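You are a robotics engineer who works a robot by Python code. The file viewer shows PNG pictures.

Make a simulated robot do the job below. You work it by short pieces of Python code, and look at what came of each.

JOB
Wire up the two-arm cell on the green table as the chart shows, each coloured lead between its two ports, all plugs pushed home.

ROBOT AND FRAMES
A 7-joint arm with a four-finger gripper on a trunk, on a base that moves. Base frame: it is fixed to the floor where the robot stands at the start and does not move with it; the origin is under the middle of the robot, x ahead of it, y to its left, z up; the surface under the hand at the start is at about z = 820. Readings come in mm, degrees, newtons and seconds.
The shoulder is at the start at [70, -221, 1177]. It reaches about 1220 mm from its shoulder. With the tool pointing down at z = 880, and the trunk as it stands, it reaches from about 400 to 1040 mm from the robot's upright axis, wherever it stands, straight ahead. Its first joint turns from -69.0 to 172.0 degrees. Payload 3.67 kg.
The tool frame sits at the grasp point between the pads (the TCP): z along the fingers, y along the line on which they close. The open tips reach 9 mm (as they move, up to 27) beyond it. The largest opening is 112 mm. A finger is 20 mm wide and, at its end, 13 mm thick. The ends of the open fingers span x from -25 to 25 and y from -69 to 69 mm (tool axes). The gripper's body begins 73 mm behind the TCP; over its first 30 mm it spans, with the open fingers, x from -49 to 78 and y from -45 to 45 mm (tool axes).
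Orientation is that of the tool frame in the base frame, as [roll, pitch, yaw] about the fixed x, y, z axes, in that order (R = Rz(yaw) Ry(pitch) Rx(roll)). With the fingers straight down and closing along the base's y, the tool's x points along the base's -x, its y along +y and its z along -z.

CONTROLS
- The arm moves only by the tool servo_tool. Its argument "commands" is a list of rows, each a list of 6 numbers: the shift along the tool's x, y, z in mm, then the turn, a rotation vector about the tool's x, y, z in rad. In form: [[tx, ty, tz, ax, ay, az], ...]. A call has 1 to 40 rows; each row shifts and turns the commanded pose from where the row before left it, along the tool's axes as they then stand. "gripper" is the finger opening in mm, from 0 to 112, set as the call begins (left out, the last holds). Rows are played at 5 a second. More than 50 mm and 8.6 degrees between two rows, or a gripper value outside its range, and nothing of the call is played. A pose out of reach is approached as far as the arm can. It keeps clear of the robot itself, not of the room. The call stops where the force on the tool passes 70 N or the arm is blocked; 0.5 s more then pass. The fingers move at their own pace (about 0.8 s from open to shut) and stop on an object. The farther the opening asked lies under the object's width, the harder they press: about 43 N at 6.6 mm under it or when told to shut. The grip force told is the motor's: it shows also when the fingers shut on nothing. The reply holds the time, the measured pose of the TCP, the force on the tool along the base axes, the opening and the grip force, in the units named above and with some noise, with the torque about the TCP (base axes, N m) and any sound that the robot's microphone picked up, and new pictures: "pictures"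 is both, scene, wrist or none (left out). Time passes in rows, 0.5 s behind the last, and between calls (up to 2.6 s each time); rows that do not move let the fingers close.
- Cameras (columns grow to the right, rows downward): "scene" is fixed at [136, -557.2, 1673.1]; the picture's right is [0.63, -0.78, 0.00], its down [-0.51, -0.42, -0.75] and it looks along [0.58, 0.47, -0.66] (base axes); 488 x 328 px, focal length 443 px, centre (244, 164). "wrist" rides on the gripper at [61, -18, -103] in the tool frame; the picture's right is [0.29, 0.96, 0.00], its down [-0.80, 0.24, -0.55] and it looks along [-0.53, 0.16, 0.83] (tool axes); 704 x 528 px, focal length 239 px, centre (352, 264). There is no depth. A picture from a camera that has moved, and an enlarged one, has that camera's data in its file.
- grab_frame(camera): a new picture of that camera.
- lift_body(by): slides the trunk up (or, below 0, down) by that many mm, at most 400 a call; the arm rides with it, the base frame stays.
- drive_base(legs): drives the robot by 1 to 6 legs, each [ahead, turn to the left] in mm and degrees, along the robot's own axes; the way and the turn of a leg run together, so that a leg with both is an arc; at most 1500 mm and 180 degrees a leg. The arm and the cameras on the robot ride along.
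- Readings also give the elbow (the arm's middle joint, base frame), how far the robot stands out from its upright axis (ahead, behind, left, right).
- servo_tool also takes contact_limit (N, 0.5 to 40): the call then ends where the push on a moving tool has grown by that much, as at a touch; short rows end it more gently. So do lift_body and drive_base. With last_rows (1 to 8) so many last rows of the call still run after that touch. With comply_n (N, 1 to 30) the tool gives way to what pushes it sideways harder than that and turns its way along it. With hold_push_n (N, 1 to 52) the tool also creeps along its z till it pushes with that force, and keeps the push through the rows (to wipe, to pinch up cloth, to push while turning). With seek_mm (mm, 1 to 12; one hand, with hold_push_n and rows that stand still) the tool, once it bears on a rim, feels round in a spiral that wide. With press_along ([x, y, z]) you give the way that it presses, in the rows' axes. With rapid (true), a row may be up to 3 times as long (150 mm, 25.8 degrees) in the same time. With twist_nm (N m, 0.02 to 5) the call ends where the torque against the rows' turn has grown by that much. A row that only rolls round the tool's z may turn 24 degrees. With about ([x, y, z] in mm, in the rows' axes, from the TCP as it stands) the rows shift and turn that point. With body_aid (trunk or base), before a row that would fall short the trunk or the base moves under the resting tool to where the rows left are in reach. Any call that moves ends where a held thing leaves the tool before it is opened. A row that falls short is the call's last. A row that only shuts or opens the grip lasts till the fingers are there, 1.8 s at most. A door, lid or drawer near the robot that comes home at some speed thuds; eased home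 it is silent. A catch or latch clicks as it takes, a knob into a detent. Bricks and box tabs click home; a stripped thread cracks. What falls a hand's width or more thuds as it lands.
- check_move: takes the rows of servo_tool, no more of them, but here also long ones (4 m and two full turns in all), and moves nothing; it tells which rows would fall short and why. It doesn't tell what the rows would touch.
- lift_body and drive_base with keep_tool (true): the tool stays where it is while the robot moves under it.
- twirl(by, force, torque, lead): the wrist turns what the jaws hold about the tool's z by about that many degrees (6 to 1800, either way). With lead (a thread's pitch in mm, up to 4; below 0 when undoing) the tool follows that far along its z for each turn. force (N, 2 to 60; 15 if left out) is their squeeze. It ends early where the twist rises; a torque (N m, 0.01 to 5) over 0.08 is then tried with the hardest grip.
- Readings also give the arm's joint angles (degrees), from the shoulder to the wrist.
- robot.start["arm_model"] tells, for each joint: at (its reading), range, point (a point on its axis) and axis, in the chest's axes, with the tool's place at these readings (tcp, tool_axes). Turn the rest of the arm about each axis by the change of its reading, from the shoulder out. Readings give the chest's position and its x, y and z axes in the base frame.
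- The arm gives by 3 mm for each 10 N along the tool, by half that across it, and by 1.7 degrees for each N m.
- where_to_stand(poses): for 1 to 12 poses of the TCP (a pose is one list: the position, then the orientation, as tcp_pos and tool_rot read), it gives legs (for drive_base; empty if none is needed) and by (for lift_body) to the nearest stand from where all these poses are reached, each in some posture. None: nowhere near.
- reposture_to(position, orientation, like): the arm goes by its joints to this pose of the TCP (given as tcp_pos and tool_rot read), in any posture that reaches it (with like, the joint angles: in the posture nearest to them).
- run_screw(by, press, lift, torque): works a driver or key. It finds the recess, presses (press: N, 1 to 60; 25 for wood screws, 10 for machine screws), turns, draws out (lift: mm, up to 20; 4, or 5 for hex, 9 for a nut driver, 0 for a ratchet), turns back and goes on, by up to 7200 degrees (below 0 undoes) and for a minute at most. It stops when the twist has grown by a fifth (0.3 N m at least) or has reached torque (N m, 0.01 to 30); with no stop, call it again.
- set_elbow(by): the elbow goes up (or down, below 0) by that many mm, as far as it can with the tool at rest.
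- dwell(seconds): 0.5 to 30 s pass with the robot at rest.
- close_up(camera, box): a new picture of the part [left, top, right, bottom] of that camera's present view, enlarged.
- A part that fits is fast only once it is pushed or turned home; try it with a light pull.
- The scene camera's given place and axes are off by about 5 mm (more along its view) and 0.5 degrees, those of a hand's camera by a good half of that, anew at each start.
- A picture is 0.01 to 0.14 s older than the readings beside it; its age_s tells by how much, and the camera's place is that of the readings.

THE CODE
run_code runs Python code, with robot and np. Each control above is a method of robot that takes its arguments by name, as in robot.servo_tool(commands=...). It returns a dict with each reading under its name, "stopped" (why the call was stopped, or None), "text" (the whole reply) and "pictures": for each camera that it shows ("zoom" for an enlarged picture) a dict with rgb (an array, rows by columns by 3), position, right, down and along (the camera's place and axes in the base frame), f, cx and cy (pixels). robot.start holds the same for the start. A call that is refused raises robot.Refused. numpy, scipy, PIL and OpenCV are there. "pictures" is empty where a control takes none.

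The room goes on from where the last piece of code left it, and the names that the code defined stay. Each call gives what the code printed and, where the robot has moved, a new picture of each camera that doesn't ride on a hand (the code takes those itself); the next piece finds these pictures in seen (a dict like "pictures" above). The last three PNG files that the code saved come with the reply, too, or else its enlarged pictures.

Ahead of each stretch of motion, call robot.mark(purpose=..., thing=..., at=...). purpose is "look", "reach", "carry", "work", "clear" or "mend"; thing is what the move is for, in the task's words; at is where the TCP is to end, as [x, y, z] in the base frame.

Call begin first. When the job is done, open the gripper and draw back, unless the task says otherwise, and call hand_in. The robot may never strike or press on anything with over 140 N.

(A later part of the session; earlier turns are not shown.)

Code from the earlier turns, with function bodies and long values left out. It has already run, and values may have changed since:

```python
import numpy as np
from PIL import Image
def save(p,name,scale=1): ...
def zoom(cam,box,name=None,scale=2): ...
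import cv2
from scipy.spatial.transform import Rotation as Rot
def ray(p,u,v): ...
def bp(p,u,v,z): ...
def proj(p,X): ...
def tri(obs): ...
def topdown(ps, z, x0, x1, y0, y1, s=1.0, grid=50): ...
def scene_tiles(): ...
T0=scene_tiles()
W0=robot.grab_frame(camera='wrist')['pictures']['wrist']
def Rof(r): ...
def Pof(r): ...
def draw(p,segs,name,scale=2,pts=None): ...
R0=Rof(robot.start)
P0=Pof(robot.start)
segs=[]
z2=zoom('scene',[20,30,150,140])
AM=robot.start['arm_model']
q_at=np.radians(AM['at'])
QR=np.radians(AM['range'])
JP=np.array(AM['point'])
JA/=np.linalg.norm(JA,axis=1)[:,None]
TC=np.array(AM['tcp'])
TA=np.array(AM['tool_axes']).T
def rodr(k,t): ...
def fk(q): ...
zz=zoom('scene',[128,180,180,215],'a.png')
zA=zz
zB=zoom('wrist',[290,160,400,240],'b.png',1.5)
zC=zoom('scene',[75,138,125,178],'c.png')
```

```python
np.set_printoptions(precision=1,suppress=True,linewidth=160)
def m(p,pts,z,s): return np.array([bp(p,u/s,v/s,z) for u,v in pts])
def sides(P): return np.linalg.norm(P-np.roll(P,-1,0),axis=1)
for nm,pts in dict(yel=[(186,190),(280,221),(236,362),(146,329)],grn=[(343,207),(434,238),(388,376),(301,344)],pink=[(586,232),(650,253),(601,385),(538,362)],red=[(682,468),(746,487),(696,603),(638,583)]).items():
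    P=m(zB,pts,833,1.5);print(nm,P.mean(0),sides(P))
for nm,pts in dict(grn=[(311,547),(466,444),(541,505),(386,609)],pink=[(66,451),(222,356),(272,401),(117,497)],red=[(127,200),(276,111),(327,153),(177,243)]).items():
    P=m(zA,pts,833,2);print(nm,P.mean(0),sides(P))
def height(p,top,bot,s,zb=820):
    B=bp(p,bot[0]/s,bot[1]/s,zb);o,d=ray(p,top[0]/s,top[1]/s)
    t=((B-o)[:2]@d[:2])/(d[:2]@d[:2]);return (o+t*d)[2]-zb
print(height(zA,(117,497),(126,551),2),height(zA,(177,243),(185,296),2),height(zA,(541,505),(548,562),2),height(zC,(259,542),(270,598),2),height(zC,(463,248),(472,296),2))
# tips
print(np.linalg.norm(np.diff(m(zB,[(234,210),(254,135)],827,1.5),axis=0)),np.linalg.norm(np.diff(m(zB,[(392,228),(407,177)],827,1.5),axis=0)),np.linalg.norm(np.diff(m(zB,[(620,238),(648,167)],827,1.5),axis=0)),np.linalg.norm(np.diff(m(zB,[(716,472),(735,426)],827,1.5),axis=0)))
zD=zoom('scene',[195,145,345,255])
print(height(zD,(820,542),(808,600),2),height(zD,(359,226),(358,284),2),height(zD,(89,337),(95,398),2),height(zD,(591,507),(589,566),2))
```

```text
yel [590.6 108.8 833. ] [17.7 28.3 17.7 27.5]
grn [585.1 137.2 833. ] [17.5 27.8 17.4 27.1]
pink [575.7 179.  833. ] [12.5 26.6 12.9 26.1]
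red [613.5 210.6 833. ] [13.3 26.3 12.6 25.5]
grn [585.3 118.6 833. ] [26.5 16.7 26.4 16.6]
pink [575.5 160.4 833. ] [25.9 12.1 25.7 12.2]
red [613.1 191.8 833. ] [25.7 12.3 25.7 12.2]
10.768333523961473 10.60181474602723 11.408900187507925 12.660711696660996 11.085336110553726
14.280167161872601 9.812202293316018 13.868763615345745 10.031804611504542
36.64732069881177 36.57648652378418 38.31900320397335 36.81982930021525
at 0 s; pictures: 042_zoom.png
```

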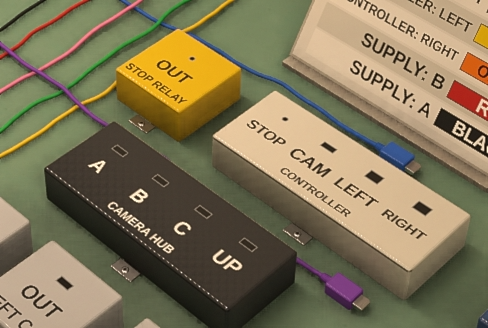

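```python
S_=np.array([69.9,-221.4,0.0]);LW=221.5
def Rx(t):c,s=np.cos(t),np.sin(t);return np.array([[1,0,0],[0,c,-s],[0,s,c]])
def Ry(t):c,s=np.cos(t),np.sin(t);return np.array([[c,0,s],[0,1,0],[-s,0,c]])
def Rz(t):c,s=np.cos(t),np.sin(t);return np.array([[c,-s,0],[s,c,0],[0,0,1]])
RT0=np.diag([-1.,1,-1])
U_=np.array([-36.5,0,-520.]);F_=np.array([36.5,0,-480.])
def fk2(q):
    R3=Ry(-q[0])@Rx(-q[1])@Rz(-q[2]);R4=R3@Ry(q[3]);E=S_+R3@U_;Wp=E+R4@F_
    R=R4@Rz(-q[4])@Ry(-q[5])@Rz(-q[6])@RT0
    return Wp+LW*R[:,2],R,E,Wp
print(fk2(q_at))
_q4=np.radians(np.linspace(10,150,600));_d=np.array([np.linalg.norm(U_+Ry(t)@F_) for t in _q4])
def ik_all(P,R,chest=(0,0,1177.),head=0.,n=72):
    Rc=Rz(np.radians(head));P=Rc.T@(np.array(P)-np.array(chest));R=Rc.T@R
    Wp=P-LW*R[:,2];v=Wp-S_;D=np.linalg.norm(v)
    if D>_d.max() or D<_d.min(): return np.zeros((0,7))
    q4=np.interp(-D,-_d,_q4);w=U_+Ry(q4)@F_;w/=np.linalg.norm(w);v/=D
    Rb=Rot.align_vectors([v],[w])[0].as_matrix();out=[]
    for ps in np.linspace(0,2*np.pi,n,endpoint=False):
        R3=rodr(v,ps)@Rb
        b=np.arcsin(np.clip(-R3[1,2],-1,1))
        for bb in (b,np.pi-b):
            cb=np.cos(bb);a=np.arctan2(R3[0,2]/cb,R3[2,2]/cb);c=np.arctan2(R3[1,0]/cb,R3[1,1]/cb)
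            q123=(-np.array([a,bb,c])+np.pi)%(2*np.pi)-np.pi
            if np.any(q123<QR[:3,0]) or np.any(q123>QR[:3,1]): continue
            M=(R3@Ry(q4)).T@R@RT0.T
            for sg in (1,-1):
                e=sg*np.arccos(np.clip(M[2,2],-1,1));d=np.arctan2(sg*M[1,2],sg*M[0,2]);f=np.arctan2(sg*M[2,1],-sg*M[2,0])
                q=np.r_[q123,q4,-d,-e,-f]
                if np.all(q>=QR[:,0]) and np.all(q<=QR[:,1]): out.append(q)
    return np.array(out).reshape(-1,7)
UP=np.array([0,0,1.]);ZT=26.
def hdir(deg): return np.array([np.cos(np.radians(deg)),np.sin(np.radians(deg)),0])
def pick_pose(face,az,al=70,d=19.5,zs=820,gap=1.0):
    a=hdir(az);al=np.radians(al);z=-np.cos(al)*UP+np.sin(al)*a;x=np.sin(al)*UP+np.cos(al)*a
    R=np.c_[x,np.cross(z,x),z];B=np.array([face[0],face[1],zs+gap])-d*a
    return B+25*x-ZT*z,R
def ins_R(naz,al=70):
    n=hdir(naz);a=-UP;al=np.radians(al);z=-np.cos(al)*n+np.sin(al)*a;x=np.sin(al)*n+np.cos(al)*a
    return np.c_[x,np.cross(z,x),z]
def ins_pose(port,naz,al=70,d=19.5,h=5):
    R=ins_R(naz,al);B=np.array(port)+d*UP-h*hdir(naz);return B+25*R[:,0]-ZT*R[:,2],R
def marg(Q): return np.degrees(np.minimum(Q-QR[:,0],QR[:,1]-Q).min(1))
tests=dict(purpleL=pick_pose((795,270),85),blueL=pick_pose((945,315),78),pinkN=pick_pose((562,178),172),orN=pick_pose((565,385),172),whN=pick_pose((640,425),170),
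 pinkF=pick_pose((1078,120),-5),whF=pick_pose((1150,355),-5),chan=pick_pose((735,-262),-5),left90=pick_pose((650,330),90),
 relayN=ins_pose((858,10,856),175),camN=ins_pose((590,-77,856),175),camF=ins_pose((590,-77,856),-5),supN=ins_pose((557,-403,856),175),supF=ins_pose((557,-403,856),-5),laN=ins_pose((820,-381,856),175))
for chest in [(0,0,1177),(0,0,1390),(100,100,1177),(100,100,1300),(100,250,1300)]:
    print(chest)
    for k,(P,R) in tests.items():
        Q=ik_all(P,R,chest)
        if len(Q):
            E=np.array([fk2(q)[2][2] for q in Q])+chest[2]; Q=Q[E>1100];E=E[E>1100]
        if len(Q)==0: print('  ',k,'none');continue
        i=marg(Q).argmax();print('  ',k,len(Q),round(marg(Q)[i]),np.degrees(Q[i]).round(),round(E[i]))
```

```text
(array([513.5, 159.2, -13.5]), array([[-1., -0.,  0.],
       [-0.,  1.,  0.],
       [-0.,  0., -1.]]), array([ 255.5, -142.3,  480.7]), array([513.5, 159.1, 208. ]))
(0, 0, 1177)
   purpleL 34 43 [ 83.  20.  71.  85.  -4. -17.  83.] 1106
   blueL 32 30 [ 83.   7.  69.  58.   5. -25.  81.] 1104
   pinkN 22 22 [ 96.  -1.  48.  71.  -5. -93.  49.] 1203
   orN 3 2 [  84.  -21.   58.   40.   -8. -102.   59.] 1107
   whN none
   pinkF 29 27 [ 85.   4.  68.  65.  16.  61. 106.] 1114
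   whF none
   chan 18 14 [118.  24.  11. 130.  -2.  80. 157.] 1374
   left90 31 42 [ 83.  19.  70. 100. -10.  -6.  87.] 1102
   relayN 40 46 [ 100.   23.   68.   95. -103.  -67.   81.] 1247
   camN 41 9 [ 117.   32.   50.  135. -113.  -62.  112.] 1364
   camF 38 35 [ 128.   14.   28.  109.  -31.  -50. -136.] 1465
   supN 53 6 [ 130.  -16.  -38.  138.  116.  -44. -119.] 1478
   supF 54 33 [137.  45.  13. 111. 128.  62.  31.] 1427
   laN 61 39 [130.  43.  22. 105. -88. -36.  57.] 1400
(0, 0, 1390)
   purpleL 40 38 [ 56.  15.  91.  66. -34. -28.  86.] 1106
   blueL 57 18 [ 61.  -5.  88.  26. -16. -40.  74.] 1141
   pinkN 35 18 [ 73.  -4.  53.  49. -22. -97.  46.] 1217
   orN none
   whN none
   pinkF 32 20 [ 60.  -3.  88.  40. -13.  49. 103.] 1127
   whF none
   chan 35 33 [ 82.  41.  37. 111. -20.  79. 138.] 1302
   left90 28 39 [ 56.  16.  83.  82. -38. -16.  91.] 1103
   relayN 50 45 [  74.   22.   79.   86.   56.   68. -101.] 1251
   camN 43 19 [ 107.   11.   28.  125. -138.  -47.  140.] 1508
   camF 47 44 [  98.   23.   43.  100.  -64.  -53. -119.] 1435
   supN 53 17 [ 108.   -5.  -27.  127.  144.  -45. -142.] 1518
   supF 63 42 [111.  45.  20. 102. 118.  50.  34.] 1492
   laN 68 48 [ 112.   28.   11.   96. -111.  -14.   88.] 1527
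(100, 100, 1177)
   purpleL 37 39 [108.  17.  34. 105.  81. -33.  12.] 1303
   blueL 35 47 [ 84.  24.  70.  84.   4. -15.  77.] 1116
   pinkN 24 34 [101.  11.  45.  95.  -9. -81.  48.] 1250
   orN 17 22 [ 84.  -1.  69.  77. -21. -85.  69.] 1106
   whN 10 14 [ 85.  -9.  65.  59. -15. -93.  63.] 1117
   pinkF 30 43 [ 84.  20.  70.  90.   8.  71. 107.] 1112
   whF 20 14 [ 84.  -9.  66.  54.  20.  63. 105.] 1105
   chan 36 5 [ 109.  -15.  -27.  139.   -2.   95. -149.] 1313
   left90 26 26 [107.  14.  38. 118. 101. -31. -12.] 1299
   relayN 46 30 [128.  17.  31. 114. -95. -36.  95.] 1460
   camN none
   camF 48 19 [ 138.   11.   12.  125.  -21.  -37. -151.] 1536
   supN 76 3 [  95.  -20.  -74.  141.  116.  -87. -119.] 1209
   supF 63 25 [133.   3. -35. 119.  23. -40. 134.] 1506
   laN 66 30 [136.  10. -23. 114.  80. -15. -94.] 1524
(100, 100, 1300)
   purpleL 32 48 [ 85.  26.  52.  96.  54. -21.  21.] 1238
   blueL 39 45 [ 69.  22.  81.  75. -15. -19.  82.] 1113
   pinkN 31 34 [ 86.  12.  51.  86. -21. -81.  50.] 1240
   orN 19 21 [ 68.  -2.  76.  67. -37. -90.  69.] 1101
   whN 17 13 [ 68. -10.  77.  47. -36. -99.  64.] 1106
   pinkF 29 42 [ 69.  19.  77.  81.  -4.  68. 106.] 1113
   whF 19 11 [ 68. -12.  79.  40.   1.  57. 102.] 1102
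   chan 41 16 [103.  40.   7. 128. -24.  87. 153.] 1355
   left90 32 35 [ 94.  12.  37. 109.  96. -32. -16.] 1306
   relayN 47 34 [ 117.   13.   28.  110. -110.  -33.  109.] 1499
   camN none
   camF 46 24 [ 124.   12.   13.  120.  -33.  -29. -142.] 1554
   supN 78 8 [  91.  -15.  -58.  136.  130.  -79. -125.] 1294
   supF 65 30 [122.  10. -29. 114.  24. -31. 135.] 1541
   laN 71 34 [ 124.   14.  -19.  110.  114.  -15. -128.] 1553
(100, 250, 1300)
   purpleL 41 45 [100.  25.  25.  99.  67. -43.  13.] 1348
   blueL 44 57 [ 67.  34.  83.  80. -16. -27.  79.] 1122
   pinkN 32 35 [ 98.  14.  30.  93. -12. -80.  31.] 1335
   orN 28 31 [ 83.   8.  56.  82. -22. -82.  54.] 1213
   whN 26 25 [ 82.   2.  55.  67. -18. -90.  52.] 1207
   pinkF 24 55 [ 64.  33.  85.  88.  -9.  60. 101.] 1101
   whF 29 29 [ 69.   6.  80.  62.  -2.  60. 103.] 1105
   chan 58 23 [113.  62.   0. 121. 140. -67. -30.] 1364
   left90 33 30 [104.  10.  15. 114.  89. -53.  -9.] 1388
   relayN 53 32 [ 124.   11.    7.  112. -128.  -15.  124.] 1552
   camN 50 1 [ 116.  -17.  -25.  143.  147.  -51. -139.] 1493
   camF 53 25 [ 126.   30.    6.  119.  -48.  -36. -146.] 1540
   supN 100 22 [  87.    0.  -66.  122.  123.  -82. -125.] 1262
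   supF 65 42 [119.  19. -37. 102.  21. -38. 128.] 1507
   laN 82 45 [ 123.   24.  -26.   99.   81.  -19. -105.] 1527
at 0 s; pictures: none, as the robot has not moved
```

```python
tests=dict(purpleL=pick_pose((795,270),85),blueL=pick_pose((945,315),78),pinkN=pick_pose((562,178),172),orN=pick_pose((565,385),172),whN=pick_pose((640,425),170),
 pinkF=pick_pose((1078,120),-5),orF=pick_pose((1085,330),-5),hubYp=pick_pose((700,-30),85,zs=856),hubYm=pick_pose((700,-170),-95,zs=856),chanN=pick_pose((510,-262),175),raY=pick_pose((660,-350),85,zs=856),
 relayN=ins_pose((858,10,856),175),camF=ins_pose((590,-77,856),-5),camN=ins_pose((590,-77,856),175),supN=ins_pose((557,-403,856),175),supF=ins_pose((557,-403,856),-5),laN=ins_pose((815,-430,856),175),
 high=ins_pose((700,-50,1380),175),high2=ins_pose((560,-380,1380),175))
def best(P,R,chest,head,n=36):
    Q=ik_all(P,R,chest,head,n)
    if len(Q):
        E=np.array([fk2(q)[2][2] for q in Q])+chest[2]; Q=Q[E>1120]
    return marg(Q).max() if len(Q) else -1
print(list(tests))
for head,dist,zc in [(0,0,1300),(0,80,1300),(20,0,1300),(30,0,1300),(20,60,1300),(35,0,1390),(45,0,1300),(45,0,1390),(45,-60,1300),(30,0,1177)]:
    c=hdir(head)*dist;c[2]=zc
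    print(head,dist,zc,[int(best(P,R,c,head)) for P,R in tests.values()])
for c,head in [((0,150,1300),0),((0,200,1300),0),((0,200,1177),0),((0,100,1300),15),((0,120,1390),15)]:
    print(c,head,[int(best(P,R,c,head)) for P,R in tests.values()])
for i in range(4):
    r=robot.grab_frame(camera='wrist');print(r['text'],r['pictures']['wrist']['position'],list(r.keys()))
```

```text
['purpleL', 'blueL', 'pinkN', 'orN', 'whN', 'pinkF', 'orF', 'hubYp', 'hubYm', 'chanN', 'raY', 'relayN', 'camF', 'camN', 'supN', 'supF', 'laN', 'high', 'high2']
0 0 1300 [39, 24, 20, -1, -1, 24, -1, 43, 16, 28, 53, 45, 39, 13, 10, 36, 44, 32, 15]
0 80 1300 [44, 32, 28, 6, -1, 29, 2, 33, 14, 36, 43, 41, 28, 5, 2, 26, 33, 26, 11]
20 0 1300 [54, 54, 32, 24, 3, 49, 27, 34, 27, 36, 48, 40, 28, 4, 5, 29, 36, 19, 7]
30 0 1300 [49, 67, 36, 31, 18, 47, 42, 31, 35, 39, 43, 35, 23, 0, 4, 27, 34, 14, 12]
20 60 1300 [45, 60, 39, 32, 22, 44, 33, 28, 29, 40, 44, 31, 20, -1, 2, 23, 30, 19, 10]
35 0 1390 [55, 65, 38, 31, 16, 48, 44, 38, 36, 42, 48, 37, 27, 5, 11, 31, 38, 13, 5]
45 0 1300 [42, 62, 41, 37, 27, 43, 45, 29, 34, 41, 37, 28, 18, -1, 6, 26, 33, 2, 13]
45 0 1390 [51, 70, 41, 35, 24, 46, 47, 37, 42, 44, 42, 33, 24, 3, 12, 31, 38, 2, 6]
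45 -60 1300 [49, 70, 35, 30, 17, 47, 51, 32, 40, 38, 38, 35, 24, 1, 6, 28, 35, 2, 13]
30 0 1177 [40, 61, 35, 31, 21, 45, 43, 23, 33, 35, 32, 31, 19, -1, -1, 22, 30, 13, 12]
(0, 150, 1300) 0 [54, 40, 24, 17, 0, 39, 15, 47, 25, 26, 40, 47, 37, 10, 20, 45, 53, 29, 5]
(0, 200, 1300) 0 [58, 43, 24, 19, 7, 43, 22, 50, 24, 25, 34, 46, 37, 10, 25, 46, 58, 26, 9]
(0, 200, 1177) 0 [52, 47, 22, 21, 11, 45, 24, 42, 27, 22, 34, 42, 33, 5, 20, 32, 54, 19, 8]
(0, 100, 1300) 15 [53, 56, 31, 26, 14, 53, 32, 39, 30, 33, 46, 39, 29, 4, 13, 36, 44, 24, 11]
(0, 120, 1390) 15 [61, 54, 31, 25, 8, 53, 30, 48, 29, 33, 42, 44, 34, 10, 20, 42, 50, 19, 15]
taken [ 451.9  142.2 1266.6] ['stopped', 'text', 'taken', 'pictures']
taken [ 451.9  142.2 1266.6] ['stopped', 'text', 'taken', 'pictures']
taken [ 451.9  142.2 1266.6] ['stopped', 'text', 'taken', 'pictures']
taken [ 451.9  142.2 1266.6] ['stopped', 'text', 'taken', 'pictures']
at 0 s; pictures: none, as the robot has not moved
```

```python
LOG=[];VIEWS=[]
def show(r):
    print('t',r['clock'],'P',r['tcp_pos'],'rot',r['tool_rot'],'F',r['force'],'M',r['moment'],'open',r['opening'],r['gripper_force'],'q',r['joint angles'],'stop',r['stopped'])
def wtiles(boxes=None):
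    return [zoom('wrist',b) for b in (boxes or [[u,v,u+176,v+132] for v in (0,120,240) for u in (0,132,264,396,528)])]
WT0=wtiles()
robot.mark(purpose='reach',thing='purple lead',at=[365,394,1164])
r=robot.drive_base(legs=[[0,30]]);print(r['text']);LOG.append(r)
W1=robot.grab_frame(camera='wrist')['pictures']['wrist'];save(W1,'a.png',1.5)
for rr,w in((robot.start,W0),(r,W1)):
    R=Rof(rr);print(np.round(R.T@(w['position']-Pof(rr)),2).tolist(),np.round(R.T@np.c_[w['right'],w['down'],w['along']],4).T.tolist())
print(r['pictures']['scene']['position'])
```

```text
clock: 2.0
tcp_pos: [366.4, 392.8, 1163.4]
tool_rot: [180.0, 0.0, -150.0]
force: [0.9, 0.1, -0.6]
moment: [-0.01, 0.06, -0.02]
opening: 111.8
gripper_force: 0.0
joint angles: [161.8, -6.0, 43.9, 112.0, -10.8, -51.2, 50.4]
elbow: [290.4, 2.4, 1657.6]
trunk travel left (down, up): [-625.0, 215.0]
robot x, y, heading: [-2.2, -1.0, 30.0]
stands out: [582.0, 280.0, 300.0, 300.0]
chest position: [0.8, -1.0, 1177.2]
chest axes: [[0.867, 0.4983, -0.0001], [-0.4983, 0.867, 0.0004], [0.0003, -0.0003, 1.0]]
[60.39, -17.01, -103.01] [[0.2906, 0.9569, -0.0], [-0.7977, 0.2424, -0.5521], [-0.5284, 0.1605, 0.8337]]
[59.81, -16.39, -101.9] [[0.2867, 0.958, -0.0016], [-0.7983, 0.2381, -0.5533], [-0.5296, 0.1599, 0.833]]
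[ 136.  -557.2 1673.1]
at 2 s; pictures: scene, a.png
```

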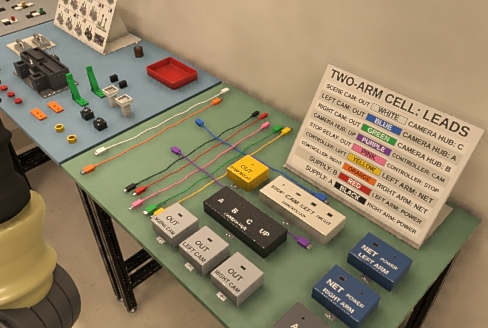

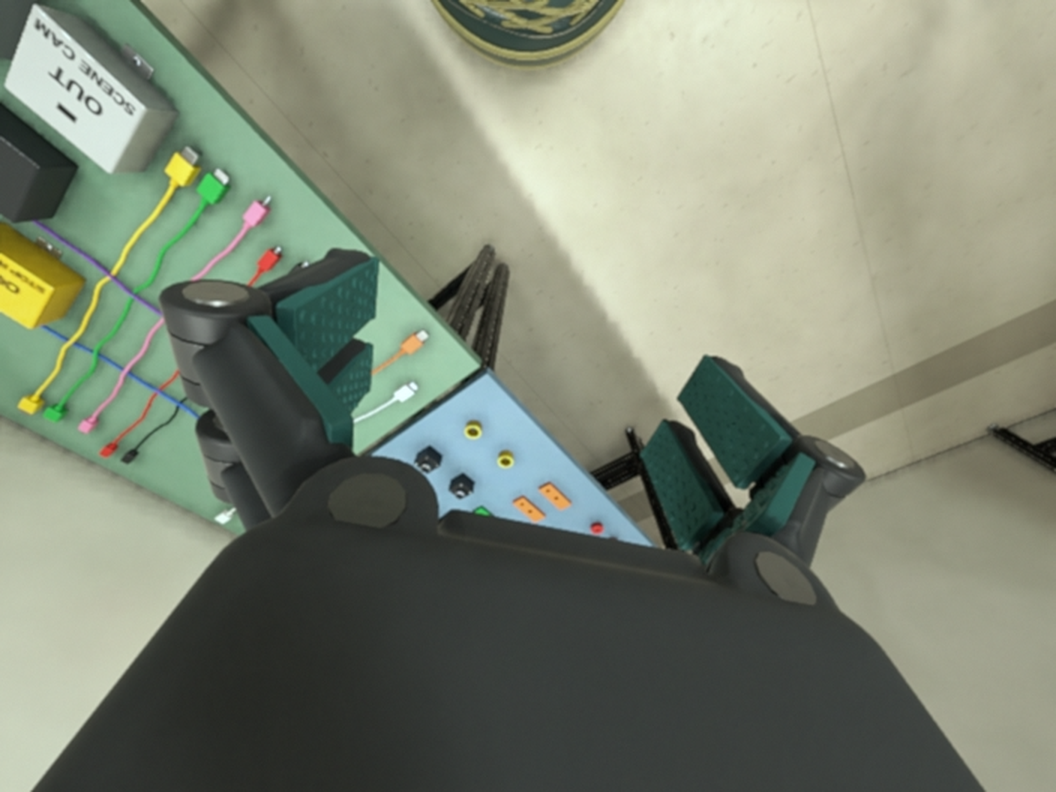

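```python
from scipy.interpolate import PchipInterpolator,CubicSpline
from scipy.spatial.transform import Slerp
PAIRS=[(robot.start,W0),(r,W1)]
def camR(w): 
    M=np.c_[w['right'],w['down'],w['along']];u,_,vt=np.linalg.svd(M);return u@vt
def mount():
    t=np.mean([Rof(a).T@(w['position']-Pof(a)) for a,w in PAIRS],0)
    Rm=Rot.from_matrix([Rof(a).T@camR(w) for a,w in PAIRS]).mean().as_matrix();return t,Rm
def toolpose(w):
    t,Rm=mount();R=camR(w)@Rm.T;return np.array(w['position'])-R@t,R
CUR={}
def upd(r):
    w=robot.grab_frame(camera='wrist')['pictures']['wrist'];PAIRS.append((r,w));LOG.append(r)
    CUR['P'],CUR['R']=toolpose(w);CUR['w']=w;CUR['r']=r;return w
CUR['P'],CUR['R']=toolpose(W1);CUR['r']=r
def ang(Ra,Rb): return np.degrees(Rot.from_matrix(Ra.T@Rb).magnitude())
def plan(wps,v=42,w=7.5,start=None,ease=2.0,piv=np.zeros(3)):
    wps=[start or (CUR['P'],CUR['R'])]+list(wps)
    Ps=np.array([np.array(p,float)+R@piv for p,R in wps]);Rs=[R for _,R in wps]
    dt=[max(np.linalg.norm(Ps[i+1]-Ps[i])/v,ang(Rs[i],Rs[i+1])/w,1e-2) for i in range(len(wps)-1)]
    T=np.r_[0,np.cumsum(dt)]
    f=PchipInterpolator(T,Ps) if len(wps)>2 else (lambda t:Ps[0]+np.outer(t/T[-1],Ps[1]-Ps[0]))
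    sl=Slerp(T,Rot.from_matrix(Rs))
    tt=np.linspace(0,T[-1],600);Rr=sl(tt);Pp=f(tt)-Rr.apply(piv)
    ds=np.maximum(np.linalg.norm(np.diff(Pp,axis=0),axis=1)/v,np.degrees((Rr[:-1].inv()*Rr[1:]).magnitude())/w)+1e-9
    s=np.r_[0,np.cumsum(ds)];n=int(np.ceil(s[-1]+ease))
    vel=np.minimum(1,np.minimum(np.arange(n)+1,n-np.arange(n))/(ease+1));u=np.cumsum(vel)/vel.sum()*s[-1]
    t=np.clip(np.interp(u,s,tt),0,T[-1]);Rr=sl(t);Pp=f(t)-Rr.apply(piv)
    return [wps[0]]+[(Pp[i],Rr[i].as_matrix()) for i in range(n)]
def torows(path):
    return [np.r_[Ra.T@(Pb-Pa),Rot.from_matrix(Ra.T@Rb).as_rotvec()].tolist() for (Pa,Ra),(Pb,Rb) in zip(path[:-1],path[1:])]
def chk(path):
    k=int(np.ceil((len(path)-1)/40));pp=path[::k]
    if (len(path)-1)%k: pp=pp+[path[-1]]
    print(len(path)-1,'rows:',robot.check_move(commands=torows(pp))['text'])
def run(path,grip=None,quiet=False,**kw):
    rows=torows(path)
    for i in range(0,len(rows),40):
        a=dict(kw)
        if grip is not None and i==0:a['gripper']=grip
        r=robot.servo_tool(commands=rows[i:i+40],**a)
        if r['stopped']:break
    upd(r)
    if not quiet: show(r);print('  err',CUR['P']-path[-1][0],round(ang(CUR['R'],path[-1][1]),2))
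    return r
def Rdown(xaz,tilt=0):
    a=hdir(xaz);al=np.radians(tilt);z=-np.cos(al)*UP+np.sin(al)*a;x=np.sin(al)*UP+np.cos(al)*a
    return np.c_[x,np.cross(z,x),z]
Pp,Rp=pick_pose((795,266),85)
print(Pp)
mid=(np.array([690,160,1040.]),Rdown(125,30))
pre=(Pp+np.array([0,-25,55]),Rp)
path=plan([mid,pre,(Pp,Rp)]);chk(path)
zoom('wrist',[0,170,140,320],'a.png',1.5);
```

```text
[791.9 230.8 853.4]
24 rows: every row is in reach
at 2 s; pictures: scene, a.png
```

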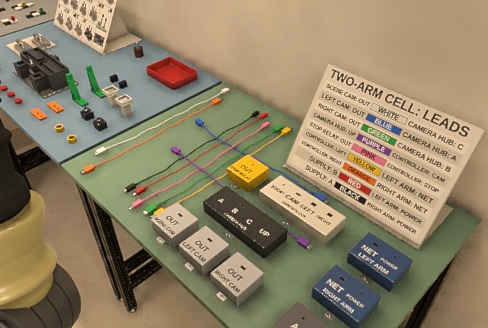

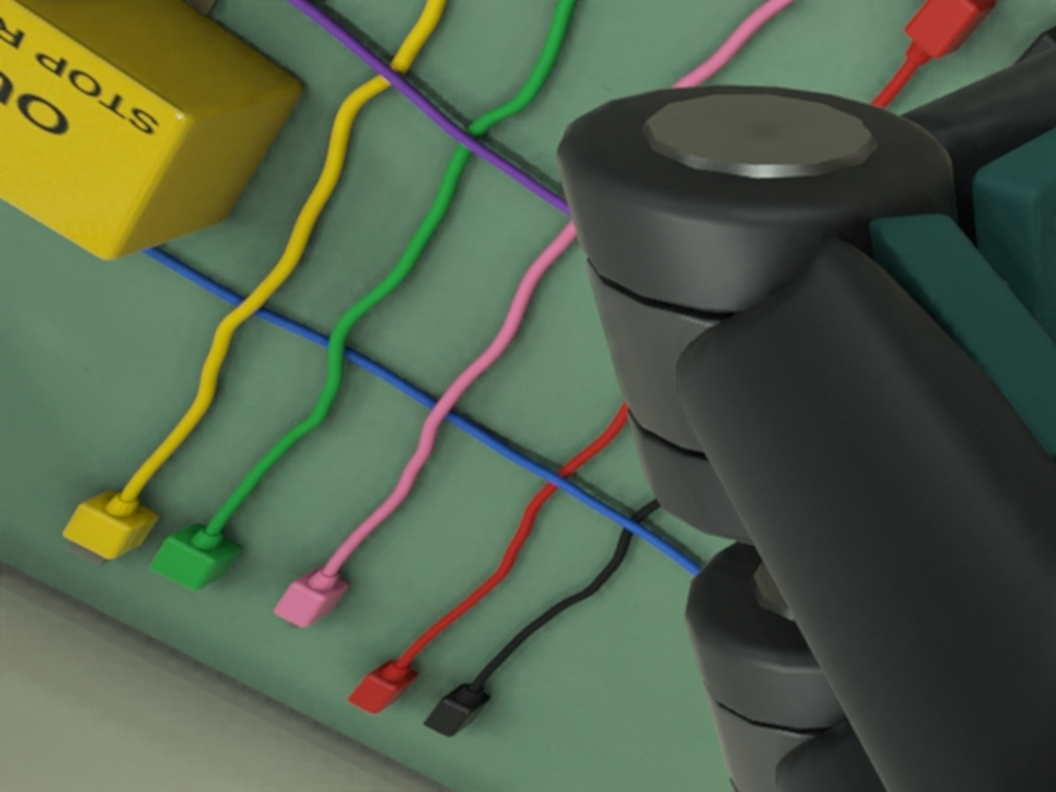

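```python
def wtiles():
    return [zoom('wrist',[u,v,u+176,v+132]) for v in (0,110,220,330) for u in (0,132,264,396,528)]
VIEWS=[dict(w=W0,T=WT0),dict(w=W1,T=wtiles())]
robot.mark(purpose='reach',thing='purple lead, left plug',at=Pp.round().tolist())
r=run(plan([mid]),grip=27)
VIEWS.append(dict(w=CUR['w'],T=wtiles()));save(CUR['w'],'a.png',1.5)
z=zoom('scene',[80,20,260,160],'b.png')
```

```text
t 5.3 P [690.1, 161.6, 1040.7] rot [180.0, -30.1, 125.2] F [0.8, -0.1, 0.6] M [-0.01, 0.0, -0.01] open 26.9 0.1 q [147.9, 22.2, 6.5, 110.9, 10.8, -43.3, 71.1] stop None
  err [-0.8  1.9  1.4] 0.16
at 5 s; pictures: scene, a.png, b.png
```

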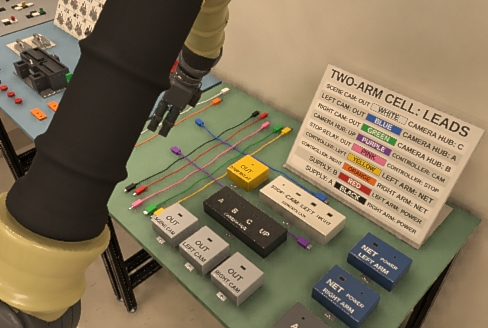

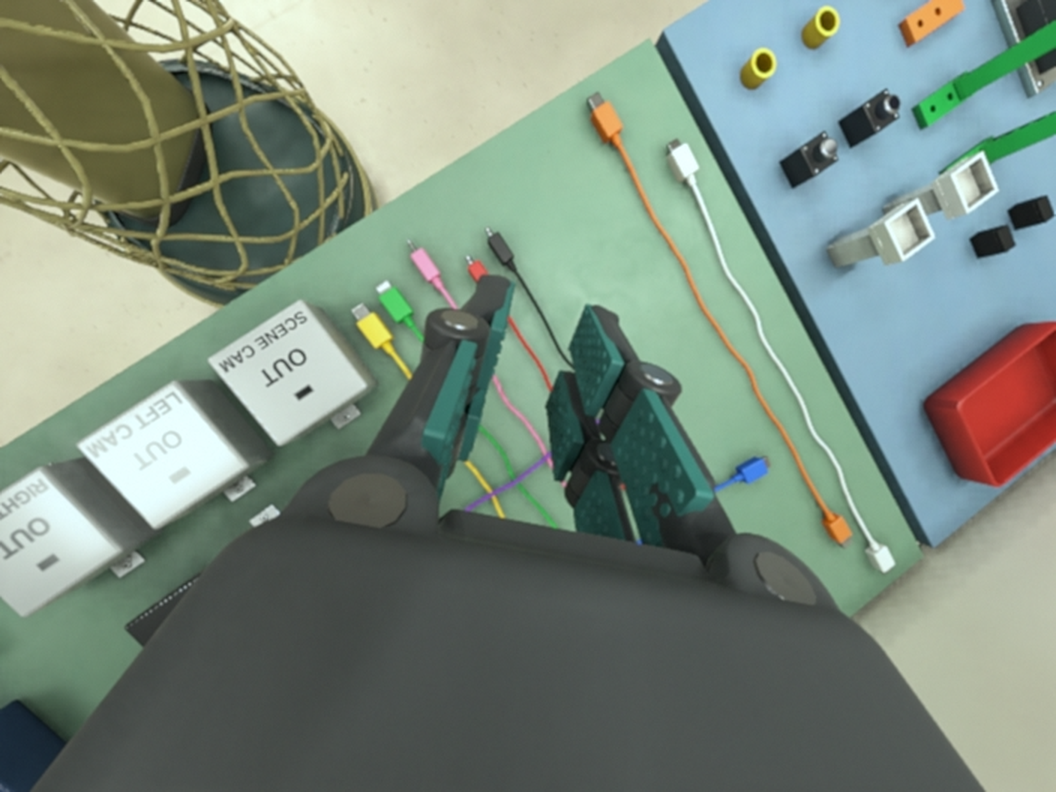

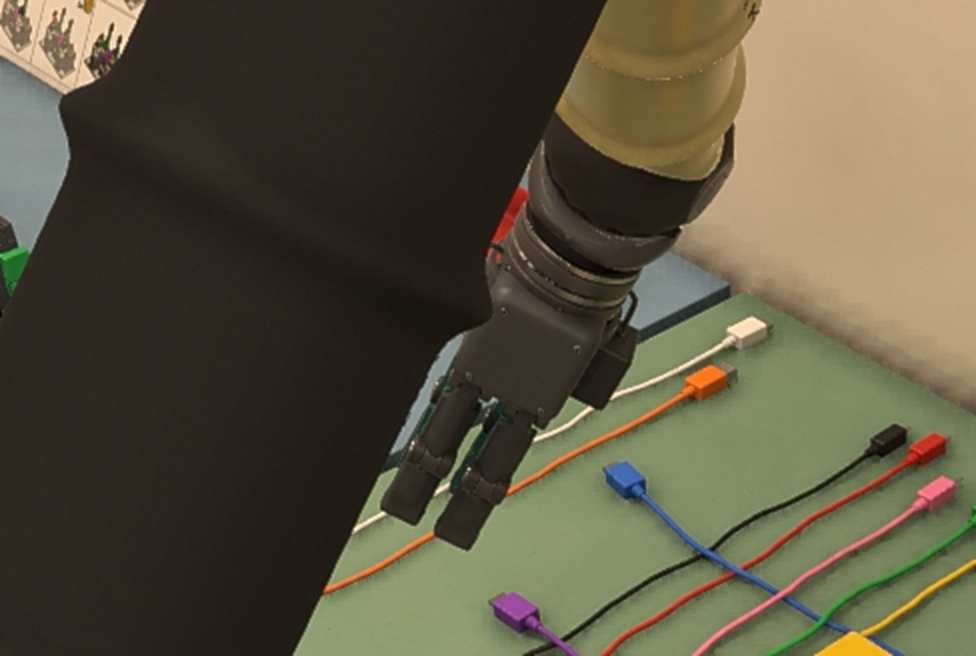

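```python
Image.fromarray(topdown(T0,856,500,920,-500,100,2.2)).save('a.png')
Image.fromarray(topdown(VIEWS[0]['T'],856,500,920,-500,100,2.2)).save('b.png')
for rr,w in PAIRS:
    R=Rof(rr);print(np.round(R.T@(w['position']-Pof(rr)),2).tolist())
z=zoom('wrist',[260,160,500,360],'c.png',1.5)
```

```text
[60.39, -17.01, -103.01]
[59.81, -16.39, -101.9]
[61.71, -17.76, -102.7]
at 5 s; pictures: a.png, b.png, c.png
```

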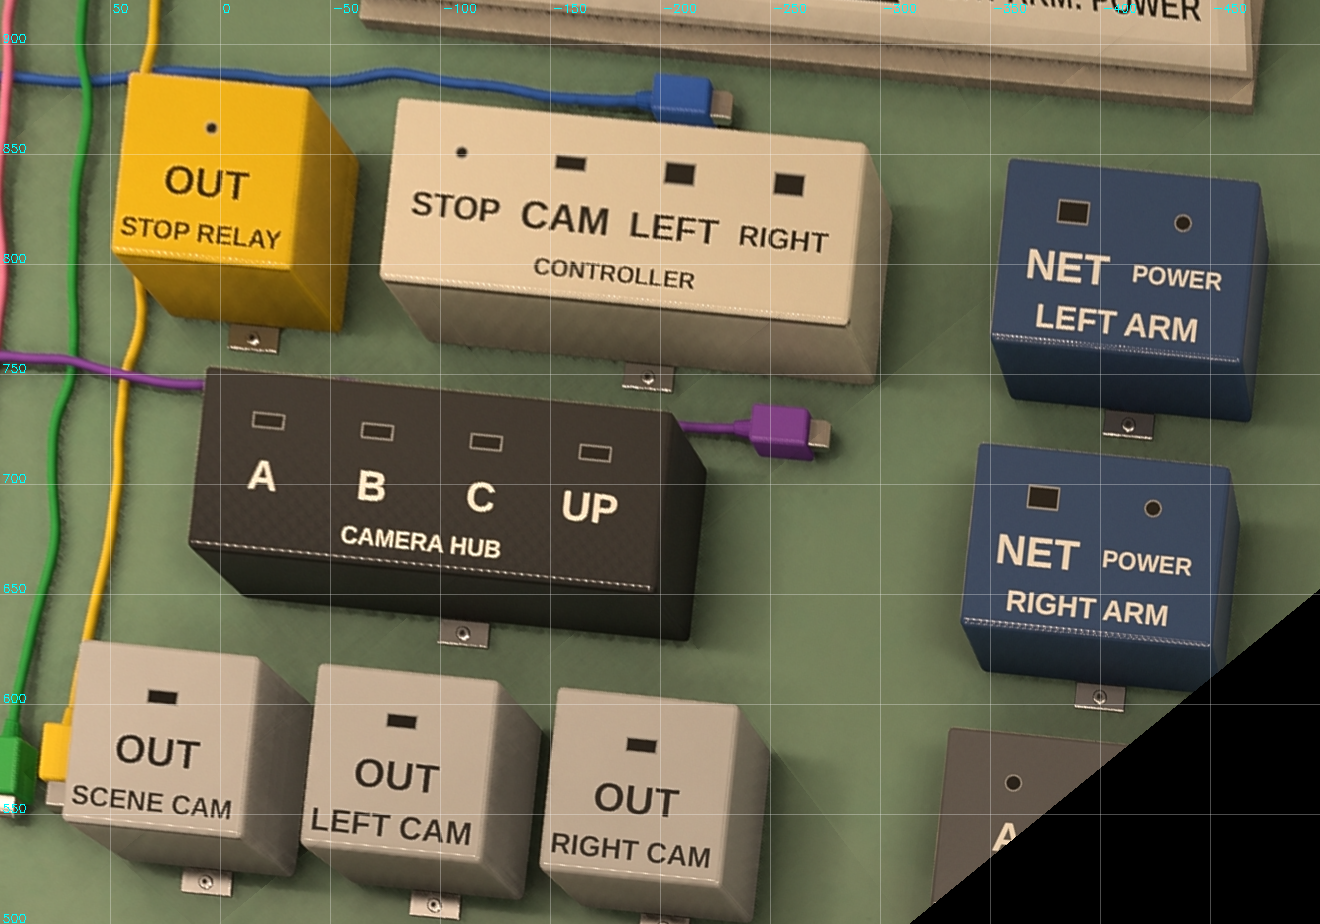

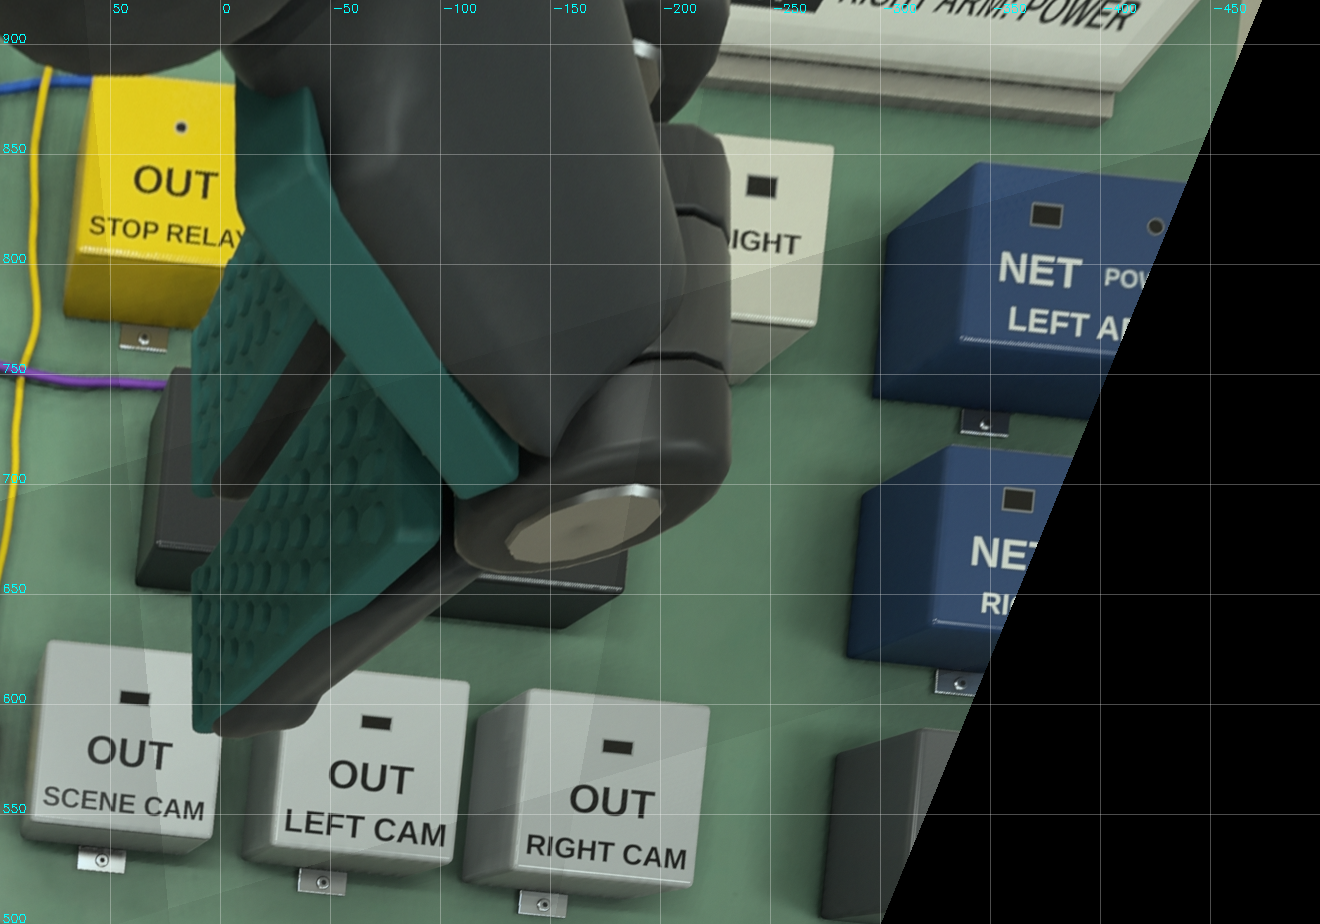

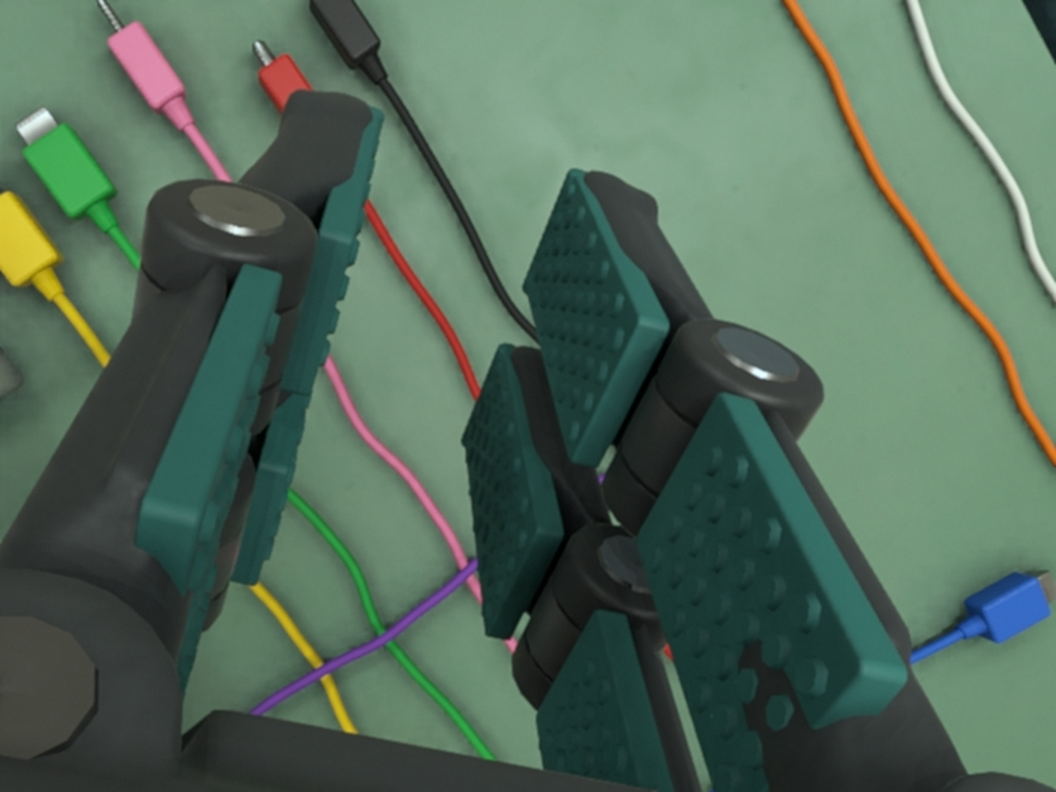

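```python
from scipy.optimize import least_squares
CW=np.zeros(6);CS=np.zeros(6);ZB=856.
def corr(p,c):
    M=camR(p);M2=M@Rot.from_rotvec(np.radians(c[3:])).as_matrix()
    q=dict(p);q['position']=np.array(p['position'])+M@c[:3];q['right'],q['down'],q['along']=M2.T;return q
def isscene(p): return np.linalg.norm(np.array(p['position'])-[136,-557.2,1673.1])<1
def cc(p): return corr(p,CS if isscene(p) else CW)
def besttile(T,X):
    b=None
    for p in T:
        q=cc(p)
        if (X-q['position'])@q['along']<10: continue
        u,v=proj(q,X);h,w=p['rgb'].shape[:2];mm=min(u,v,w-u,h-v)
        if b is None or mm>b[0]: b=(mm,p)
    return b[1] if b and b[0]>5 else None
def patch(q,c,hx,hy,s=4):
    xs=c[0]+np.arange(hx*s,-hx*s-1,-1)/s;ys=c[1]+np.arange(hy*s,-hy*s-1,-1)/s
    X=np.stack(list(np.meshgrid(xs,ys,indexing='ij'))+[np.full((len(xs),len(ys)),c[2])],-1)
    uv=proj(q,X).astype(np.float32)-.5
    g=cv2.GaussianBlur(np.asarray(q['rgb']).astype(np.float32).mean(2),(0,0),.7)
    return cv2.remap(g,uv[...,0],uv[...,1],cv2.INTER_LINEAR,borderMode=cv2.BORDER_REPLICATE)
def px2(u,v): return np.array([920-v/2.2,100-u/2.2,856.])
FE={}
for k,(u,v,hx,hy) in dict(relay=(211,128,7,9),stop=(461,152,7,9),cam=(570,163,7,11),left=(680,174,8,11),right=(789,184,8,11),lanet=(1073,212,9,11),lapow=(1183,223,8,9),ranet=(1043,497,9,11),rapow=(1153,508,8,9),supA=(1013,783,8,9),
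  A=(268,421,7,11),B=(377,431,7,11),C=(486,442,7,11),UP=(595,453,7,11),scam=(162,697,7,11),lcam=(401,721,7,11),rcam=(641,745,7,11),
  t1=(206,182,9,20),t2=(455,207,9,20),t3=(565,218,9,20),t4=(674,229,9,20),t5=(783,240,9,20),t6=(1067,268,10,20),t7=(1177,278,8,20),t8=(1037,553,10,20),t9=(1147,563,8,20),t10=(261,476,10,10),t11=(371,487,10,10),t12=(481,497,10,10),t13=(590,508,10,15),
  t14=(157,752,10,20),t15=(397,776,10,20),t16=(637,800,10,20),t17=(150,802,8,25),t18=(390,827,8,25),t19=(630,850,8,25),t20=(420,542,8,25),t21=(614,273,8,25),t22=(1116,324,8,25),t23=(1087,608,8,25),t24=(200,233,7,25)).items():
    c=px2(u,v);p=besttile(T0,c);FE[k]=dict(X=c,h=(hx,hy),ref=p,uv=proj(p,c))
def match(view,sr=16,th=.8):
    out={}
    for k,f in FE.items():
        c=f['X'];p=besttile(view['T'],c)
        if p is None: continue
        q=cc(p);d=c-q['position']
        if abs(d[2])/np.linalg.norm(d)<.2: continue
        qr=cc(f['ref']);hx,hy=f['h']
        A=patch(qr,bp(qr,*f['uv'],c[2]),hx,hy);B=patch(q,c,hx+sr,hy+sr)
        M=cv2.matchTemplate(B,A,cv2.TM_CCOEFF_NORMED);i,j=np.unravel_index(M.argmax(),M.shape)
        if M[i,j]<th or min(i,j)==0 or i==M.shape[0]-1 or j==M.shape[1]-1: continue
        di=.5*(M[i-1,j]-M[i+1,j])/(M[i-1,j]-2*M[i,j]+M[i+1,j]);dj=.5*(M[i,j-1]-M[i,j+1])/(M[i,j-1]-2*M[i,j]+M[i,j+1])
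        X=c+np.array([sr-(i+di)/4,sr-(j+dj)/4,0]);uv=proj(q,X)
        if not(0<uv[0]<p['rgb'].shape[1] and 0<uv[1]<p['rgb'].shape[0]): continue
        out[k]=(p,uv,M[i,j],X-c)
    view['m']=out;return out
for v in VIEWS:
    o=match(v,20);print({k:(round(float(a[2]),2),a[3][:2].round(1).tolist()) for k,a in o.items()})
```

```text
{'relay': (0.98, [0.3, 13.8]), 'right': (1.0, [-0.9, 12.4]), 'lanet': (0.99, [-1.4, 12.1]), 'ranet': (0.99, [-1.1, 11.3]), 'scam': (1.0, [-0.5, 12.6]), 'lcam': (1.0, [-0.6, 11.5]), 'rcam': (1.0, [-0.8, 10.8]), 't1': (0.98, [0.2, 14.1]), 't6': (0.99, [-1.4, 12.6]), 't14': (0.99, [-0.5, 12.8]), 't15': (0.99, [-0.6, 11.8]), 't16': (0.99, [-0.7, 11.1]), 't17': (0.96, [-0.6, 12.7]), 't18': (0.82, [-0.6, 11.6]), 't19': (0.99, [-0.7, 11.0]), 't22': (0.9, [-1.3, 12.4]), 't24': (0.97, [0.2, 14.0])}
{'scam': (0.99, [-2.6, 14.0]), 't14': (0.98, [-2.6, 14.3]), 't17': (0.97, [-2.5, 14.2])}
{'scam': (0.99, [0.5, 12.1]), 'lcam': (0.98, [0.4, 11.2]), 'rcam': (0.98, [0.1, 10.5]), 't14': (0.98, [0.7, 12.4]), 't15': (0.98, [0.6, 11.6]), 't16': (0.83, [0.5, 11.2]), 't18': (0.89, [0.6, 11.6])}
at 5 s; pictures: none, as the robot has not moved
```

```python
from scipy.spatial import ConvexHull
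DIM=dict(usb=[26.,17.,11.],rj=[26.,17.,13.],rnd=[25.5,12.,12.]);KIND=dict(white='usb',blue='usb',green='usb',purple='usb',yellow='rj',orange='rj',pink='rnd',red='rnd',black='rnd')
TIP=dict(white=(10,12,4.5),blue=(10,12,4.5),green=(10,12,4.5),purple=(10,12,4.5),yellow=(14,11.7,8),orange=(14,11.7,8),pink=(14,3.5,3.5),red=(10,5.5,5.5),black=(10,5.5,5.5))
RR=1.3;SG=np.array([[a,b,c] for a in(-1,1) for b in(-1,1) for c in(-1,1)],float)
def corners(C,Rp,dim): return C+(SG*(np.array(dim)/2-RR))@Rp.T
def support(q,cs,n):
    uv=proj(q,cs);d=cs-q['position'];z=d@q['along']
    xy=(uv-[q['cx'],q['cy']])/q['f']
    rad=RR*q['f']/z[None,:]*np.sqrt(1+(n@xy.T)**2)
    return (n@uv.T+rad).max(1)
def extras(C,Rp,dim,col):
    t=TIP[col];L=dim[0]/2
    tip=C+(SG*np.array(t)/2+[L+t[0]/2,0,0])@Rp.T;boot=C+(SG*[9,3.8,3.8]+[-L-9,0,0])@Rp.T
    return tip,boot
def edges(p,C,Rp,dim,col,win=2.0,wl=.25,mask=None):
    q=cc(p);cs=corners(C,Rp,dim);uv=proj(q,cs);h=ConvexHull(uv).vertices
    sc=q['f']/((C-q['position'])@q['along']);im=cv2.GaussianBlur(np.asarray(p['rgb']).astype(np.float32),(0,0),max(.7,sc*.08))+8
    ex=[cv2.convexHull(proj(q,e).astype(np.float32)) for e in extras(C,Rp,dim,col)]
    E=[];N=[];s=np.arange(-win*sc,win*sc,.25)
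    for a,b in zip(h,np.roll(h,-1)):
        e=uv[b]-uv[a];l=np.linalg.norm(e)
        if l<2.5*sc: continue
        n=np.array([e[1],-e[0]])/l
        off=support(q,cs,n[None])[0]-n@uv[a]
        for t in np.linspace(.08,.92,max(2,int(l/sc/1.5))):
            x=uv[a]+t*e+off*n
            if any(cv2.pointPolygonTest(k,(float(x[0]),float(x[1])),True)>-.6*sc for k in ex): continue
            if mask is not None and mask(q,x): continue
            xs=(x+np.outer(s,n)-.5).astype(np.float32)
            if xs.min()<0 or xs[:,0].max()>im.shape[1]-1 or xs[:,1].max()>im.shape[0]-1: continue
            c=cv2.remap(im,xs[None,:,0],xs[None,:,1],cv2.INTER_LINEAR)[0];I=c.sum(1)
            g=np.linalg.norm(c[6:]/I[6:,None]-c[:-6]/I[:-6,None],axis=1)+wl*np.abs(I[6:]-I[:-6])/I.mean()
            i=g.argmax()
            if i==0 or i==len(g)-1 or g[i]<.012: continue
            E.append(x+s[i+3]*n);N.append(n)
    return np.array(E).reshape(-1,2),np.array(N).reshape(-1,2),sc
def eres(q,C,Rp,dim,E,N,sc): return (support(q,corners(C,Rp,dim),N)-(E*N).sum(1))/sc
def flatR(az): return Rz(np.radians(az))
def plugsegs(C,Rp,dim,col):
    out=[]
    for cs in (C+(SG*np.array(dim)/2)@Rp.T,extras(C,Rp,dim,col)[0]):
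        for i in range(8):
            for b in(1,2,4):
                if not i&b: out.append([cs[i],cs[i|b]])
    return out
def crop(p,C,segs,E=None,half=30,out=300):
    q=cc(p);sc=q['f']/((C-q['position'])@q['along']);c=proj(q,C);k=out/(2*half*sc)
    M=np.array([[k,0,out/2-k*(c[0]-.5)-.5],[0,k,out/2-k*(c[1]-.5)-.5]])
    im=cv2.warpAffine(np.asarray(p['rgb']).astype(np.uint8),M,(out,out),flags=cv2.INTER_CUBIC)
    f=lambda uv:tuple(np.round(((uv-c)*k+out/2-.5)*16).astype(int))
    for sgm in segs:
        uv=proj(q,np.array(sgm))
        for a,b in zip(uv[:-1],uv[1:]): cv2.line(im,f(a),f(b),(0,255,255),1,cv2.LINE_AA,4)
    if E is not None:
        for e in E: cv2.circle(im,f(e),20,(255,255,255),-1,cv2.LINE_AA,4)
    return im
def sheet(ims,name,n=4):
    ims=list(ims);ims+=[np.zeros_like(ims[0])]*(-len(ims)%n)
    Image.fromarray(np.vstack([np.hstack(ims[i:i+n]) for i in range(0,len(ims),n)])).save(name)
def fitflat(pics,x0,col,zs=820,dim=None,wins=(5,3,2,1.2),wl=.25,mask=None):
    x=np.array(x0,float);dim=dim or DIM[KIND[col]]
    for win in wins:
        ob=[(cc(p),)+edges(p,np.r_[x[:2],zs+dim[2]/2],flatR(x[2]),dim,col,win,wl,mask) for p in pics]
        ob=[o for o in ob if len(o[1])]
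        if not ob: return x,[],9
        xp=x.copy()
        f=lambda x:np.concatenate([eres(q,np.r_[x[:2],zs+dim[2]/2],flatR(x[2]),dim,E,N,sc) for q,E,N,sc in ob]+[(x-xp)*.02])
        s=least_squares(f,x,loss='cauchy',f_scale=win/5);x=s.x
    return x,ob,np.median(np.abs(s.fun))
PL={'yellowN':(590.6,104,175),'greenN':(585,132,175),'pinkN':(575.5,174,174),'redN':(613.3,205.5,172),'blackN':(607,235,173),'orangeN':(579,386,174),'whiteN':(654,425,168),
'purpleL':(794,254,85),'blueL':(941,298,76),'whiteF':(1132,357,-10),'orangeF':(1063,336,-4),'blackF':(1091,188,-3),'redF':(1100,160,-3),'pinkF':(1064,123,-5),'greenF':(1074,82,-3),'yellowF':(1080,54,-6),'purpleR':(745,-232,-93)}
CS[:3]=camR(T0[0]).T@np.array([0,12.5,0])
ims=[];OB={}
for k,x0 in PL.items():
    col=k[:-1];dim=DIM[KIND[col]]
    for vi,T in enumerate([T0]+[v['T'] for v in VIEWS]):
        p=besttile(T,np.r_[x0[:2],826])
        if p is None: continue
        x,ob,e=fitflat([p],x0,col)
        if len(ob) and len(ob[0][1])>18 and e<.25:
            OB[k,vi]=(p,x,ob[0][1:],e);C=np.r_[x[:2],820+dim[2]/2]
            im=crop(p,C,[],ob[0][1],28,160);cv2.putText(im,f'{k} {vi}',(2,12),0,.45,(255,255,255),1);ims.append(im)
            print(k,vi,x,round(e,2),len(ob[0][1]))
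sheet(ims,'a.png',8)
```

```text
yellowN 1 [591.9 108.4 177.5] 0.09 37
yellowN 3 [595.3 108.2 170.1] 0.21 39
greenN 1 [586.9 137.  176.7] 0.01 36
greenN 3 [586.1 137.  170.4] 0.23 35
pinkN 0 [575.8 174.5 169.3] 0.07 25
pinkN 3 [579.4 178.9 176.9] 0.07 38
redN 0 [613.5 206.2 172. ] 0.12 34
blackN 0 [605.  235.5 172.9] 0.08 35
orangeN 0 [578.7 384.4 174. ] 0.09 35
orangeN 3 [583.1 391.1 177.7] 0.24 40
whiteN 3 [654.5 431.5 169.6] 0.13 20
purpleL 0 [793.7 253.   85.4] 0.01 19
purpleL 1 [794.6 258.9  86.7] 0.15 22
blueL 1 [942.1 304.6  78.5] 0.1 21
blueL 3 [946.  304.   81.4] 0.16 28
orangeF 0 [1064.3  333.5   -4.6] 0.04 30
orangeF 3 [1068.7  341.7    1.3] 0.19 23
blackF 0 [1091.8  185.5   -3.2] 0.05 29
redF 0 [1100.4  157.2   -3.2] 0.11 24
greenF 0 [1073.2   81.5   -4.7] 0.1 25
yellowF 0 [1078.2   52.3   -9.2] 0.09 29
at 5 s; pictures: a.png
```

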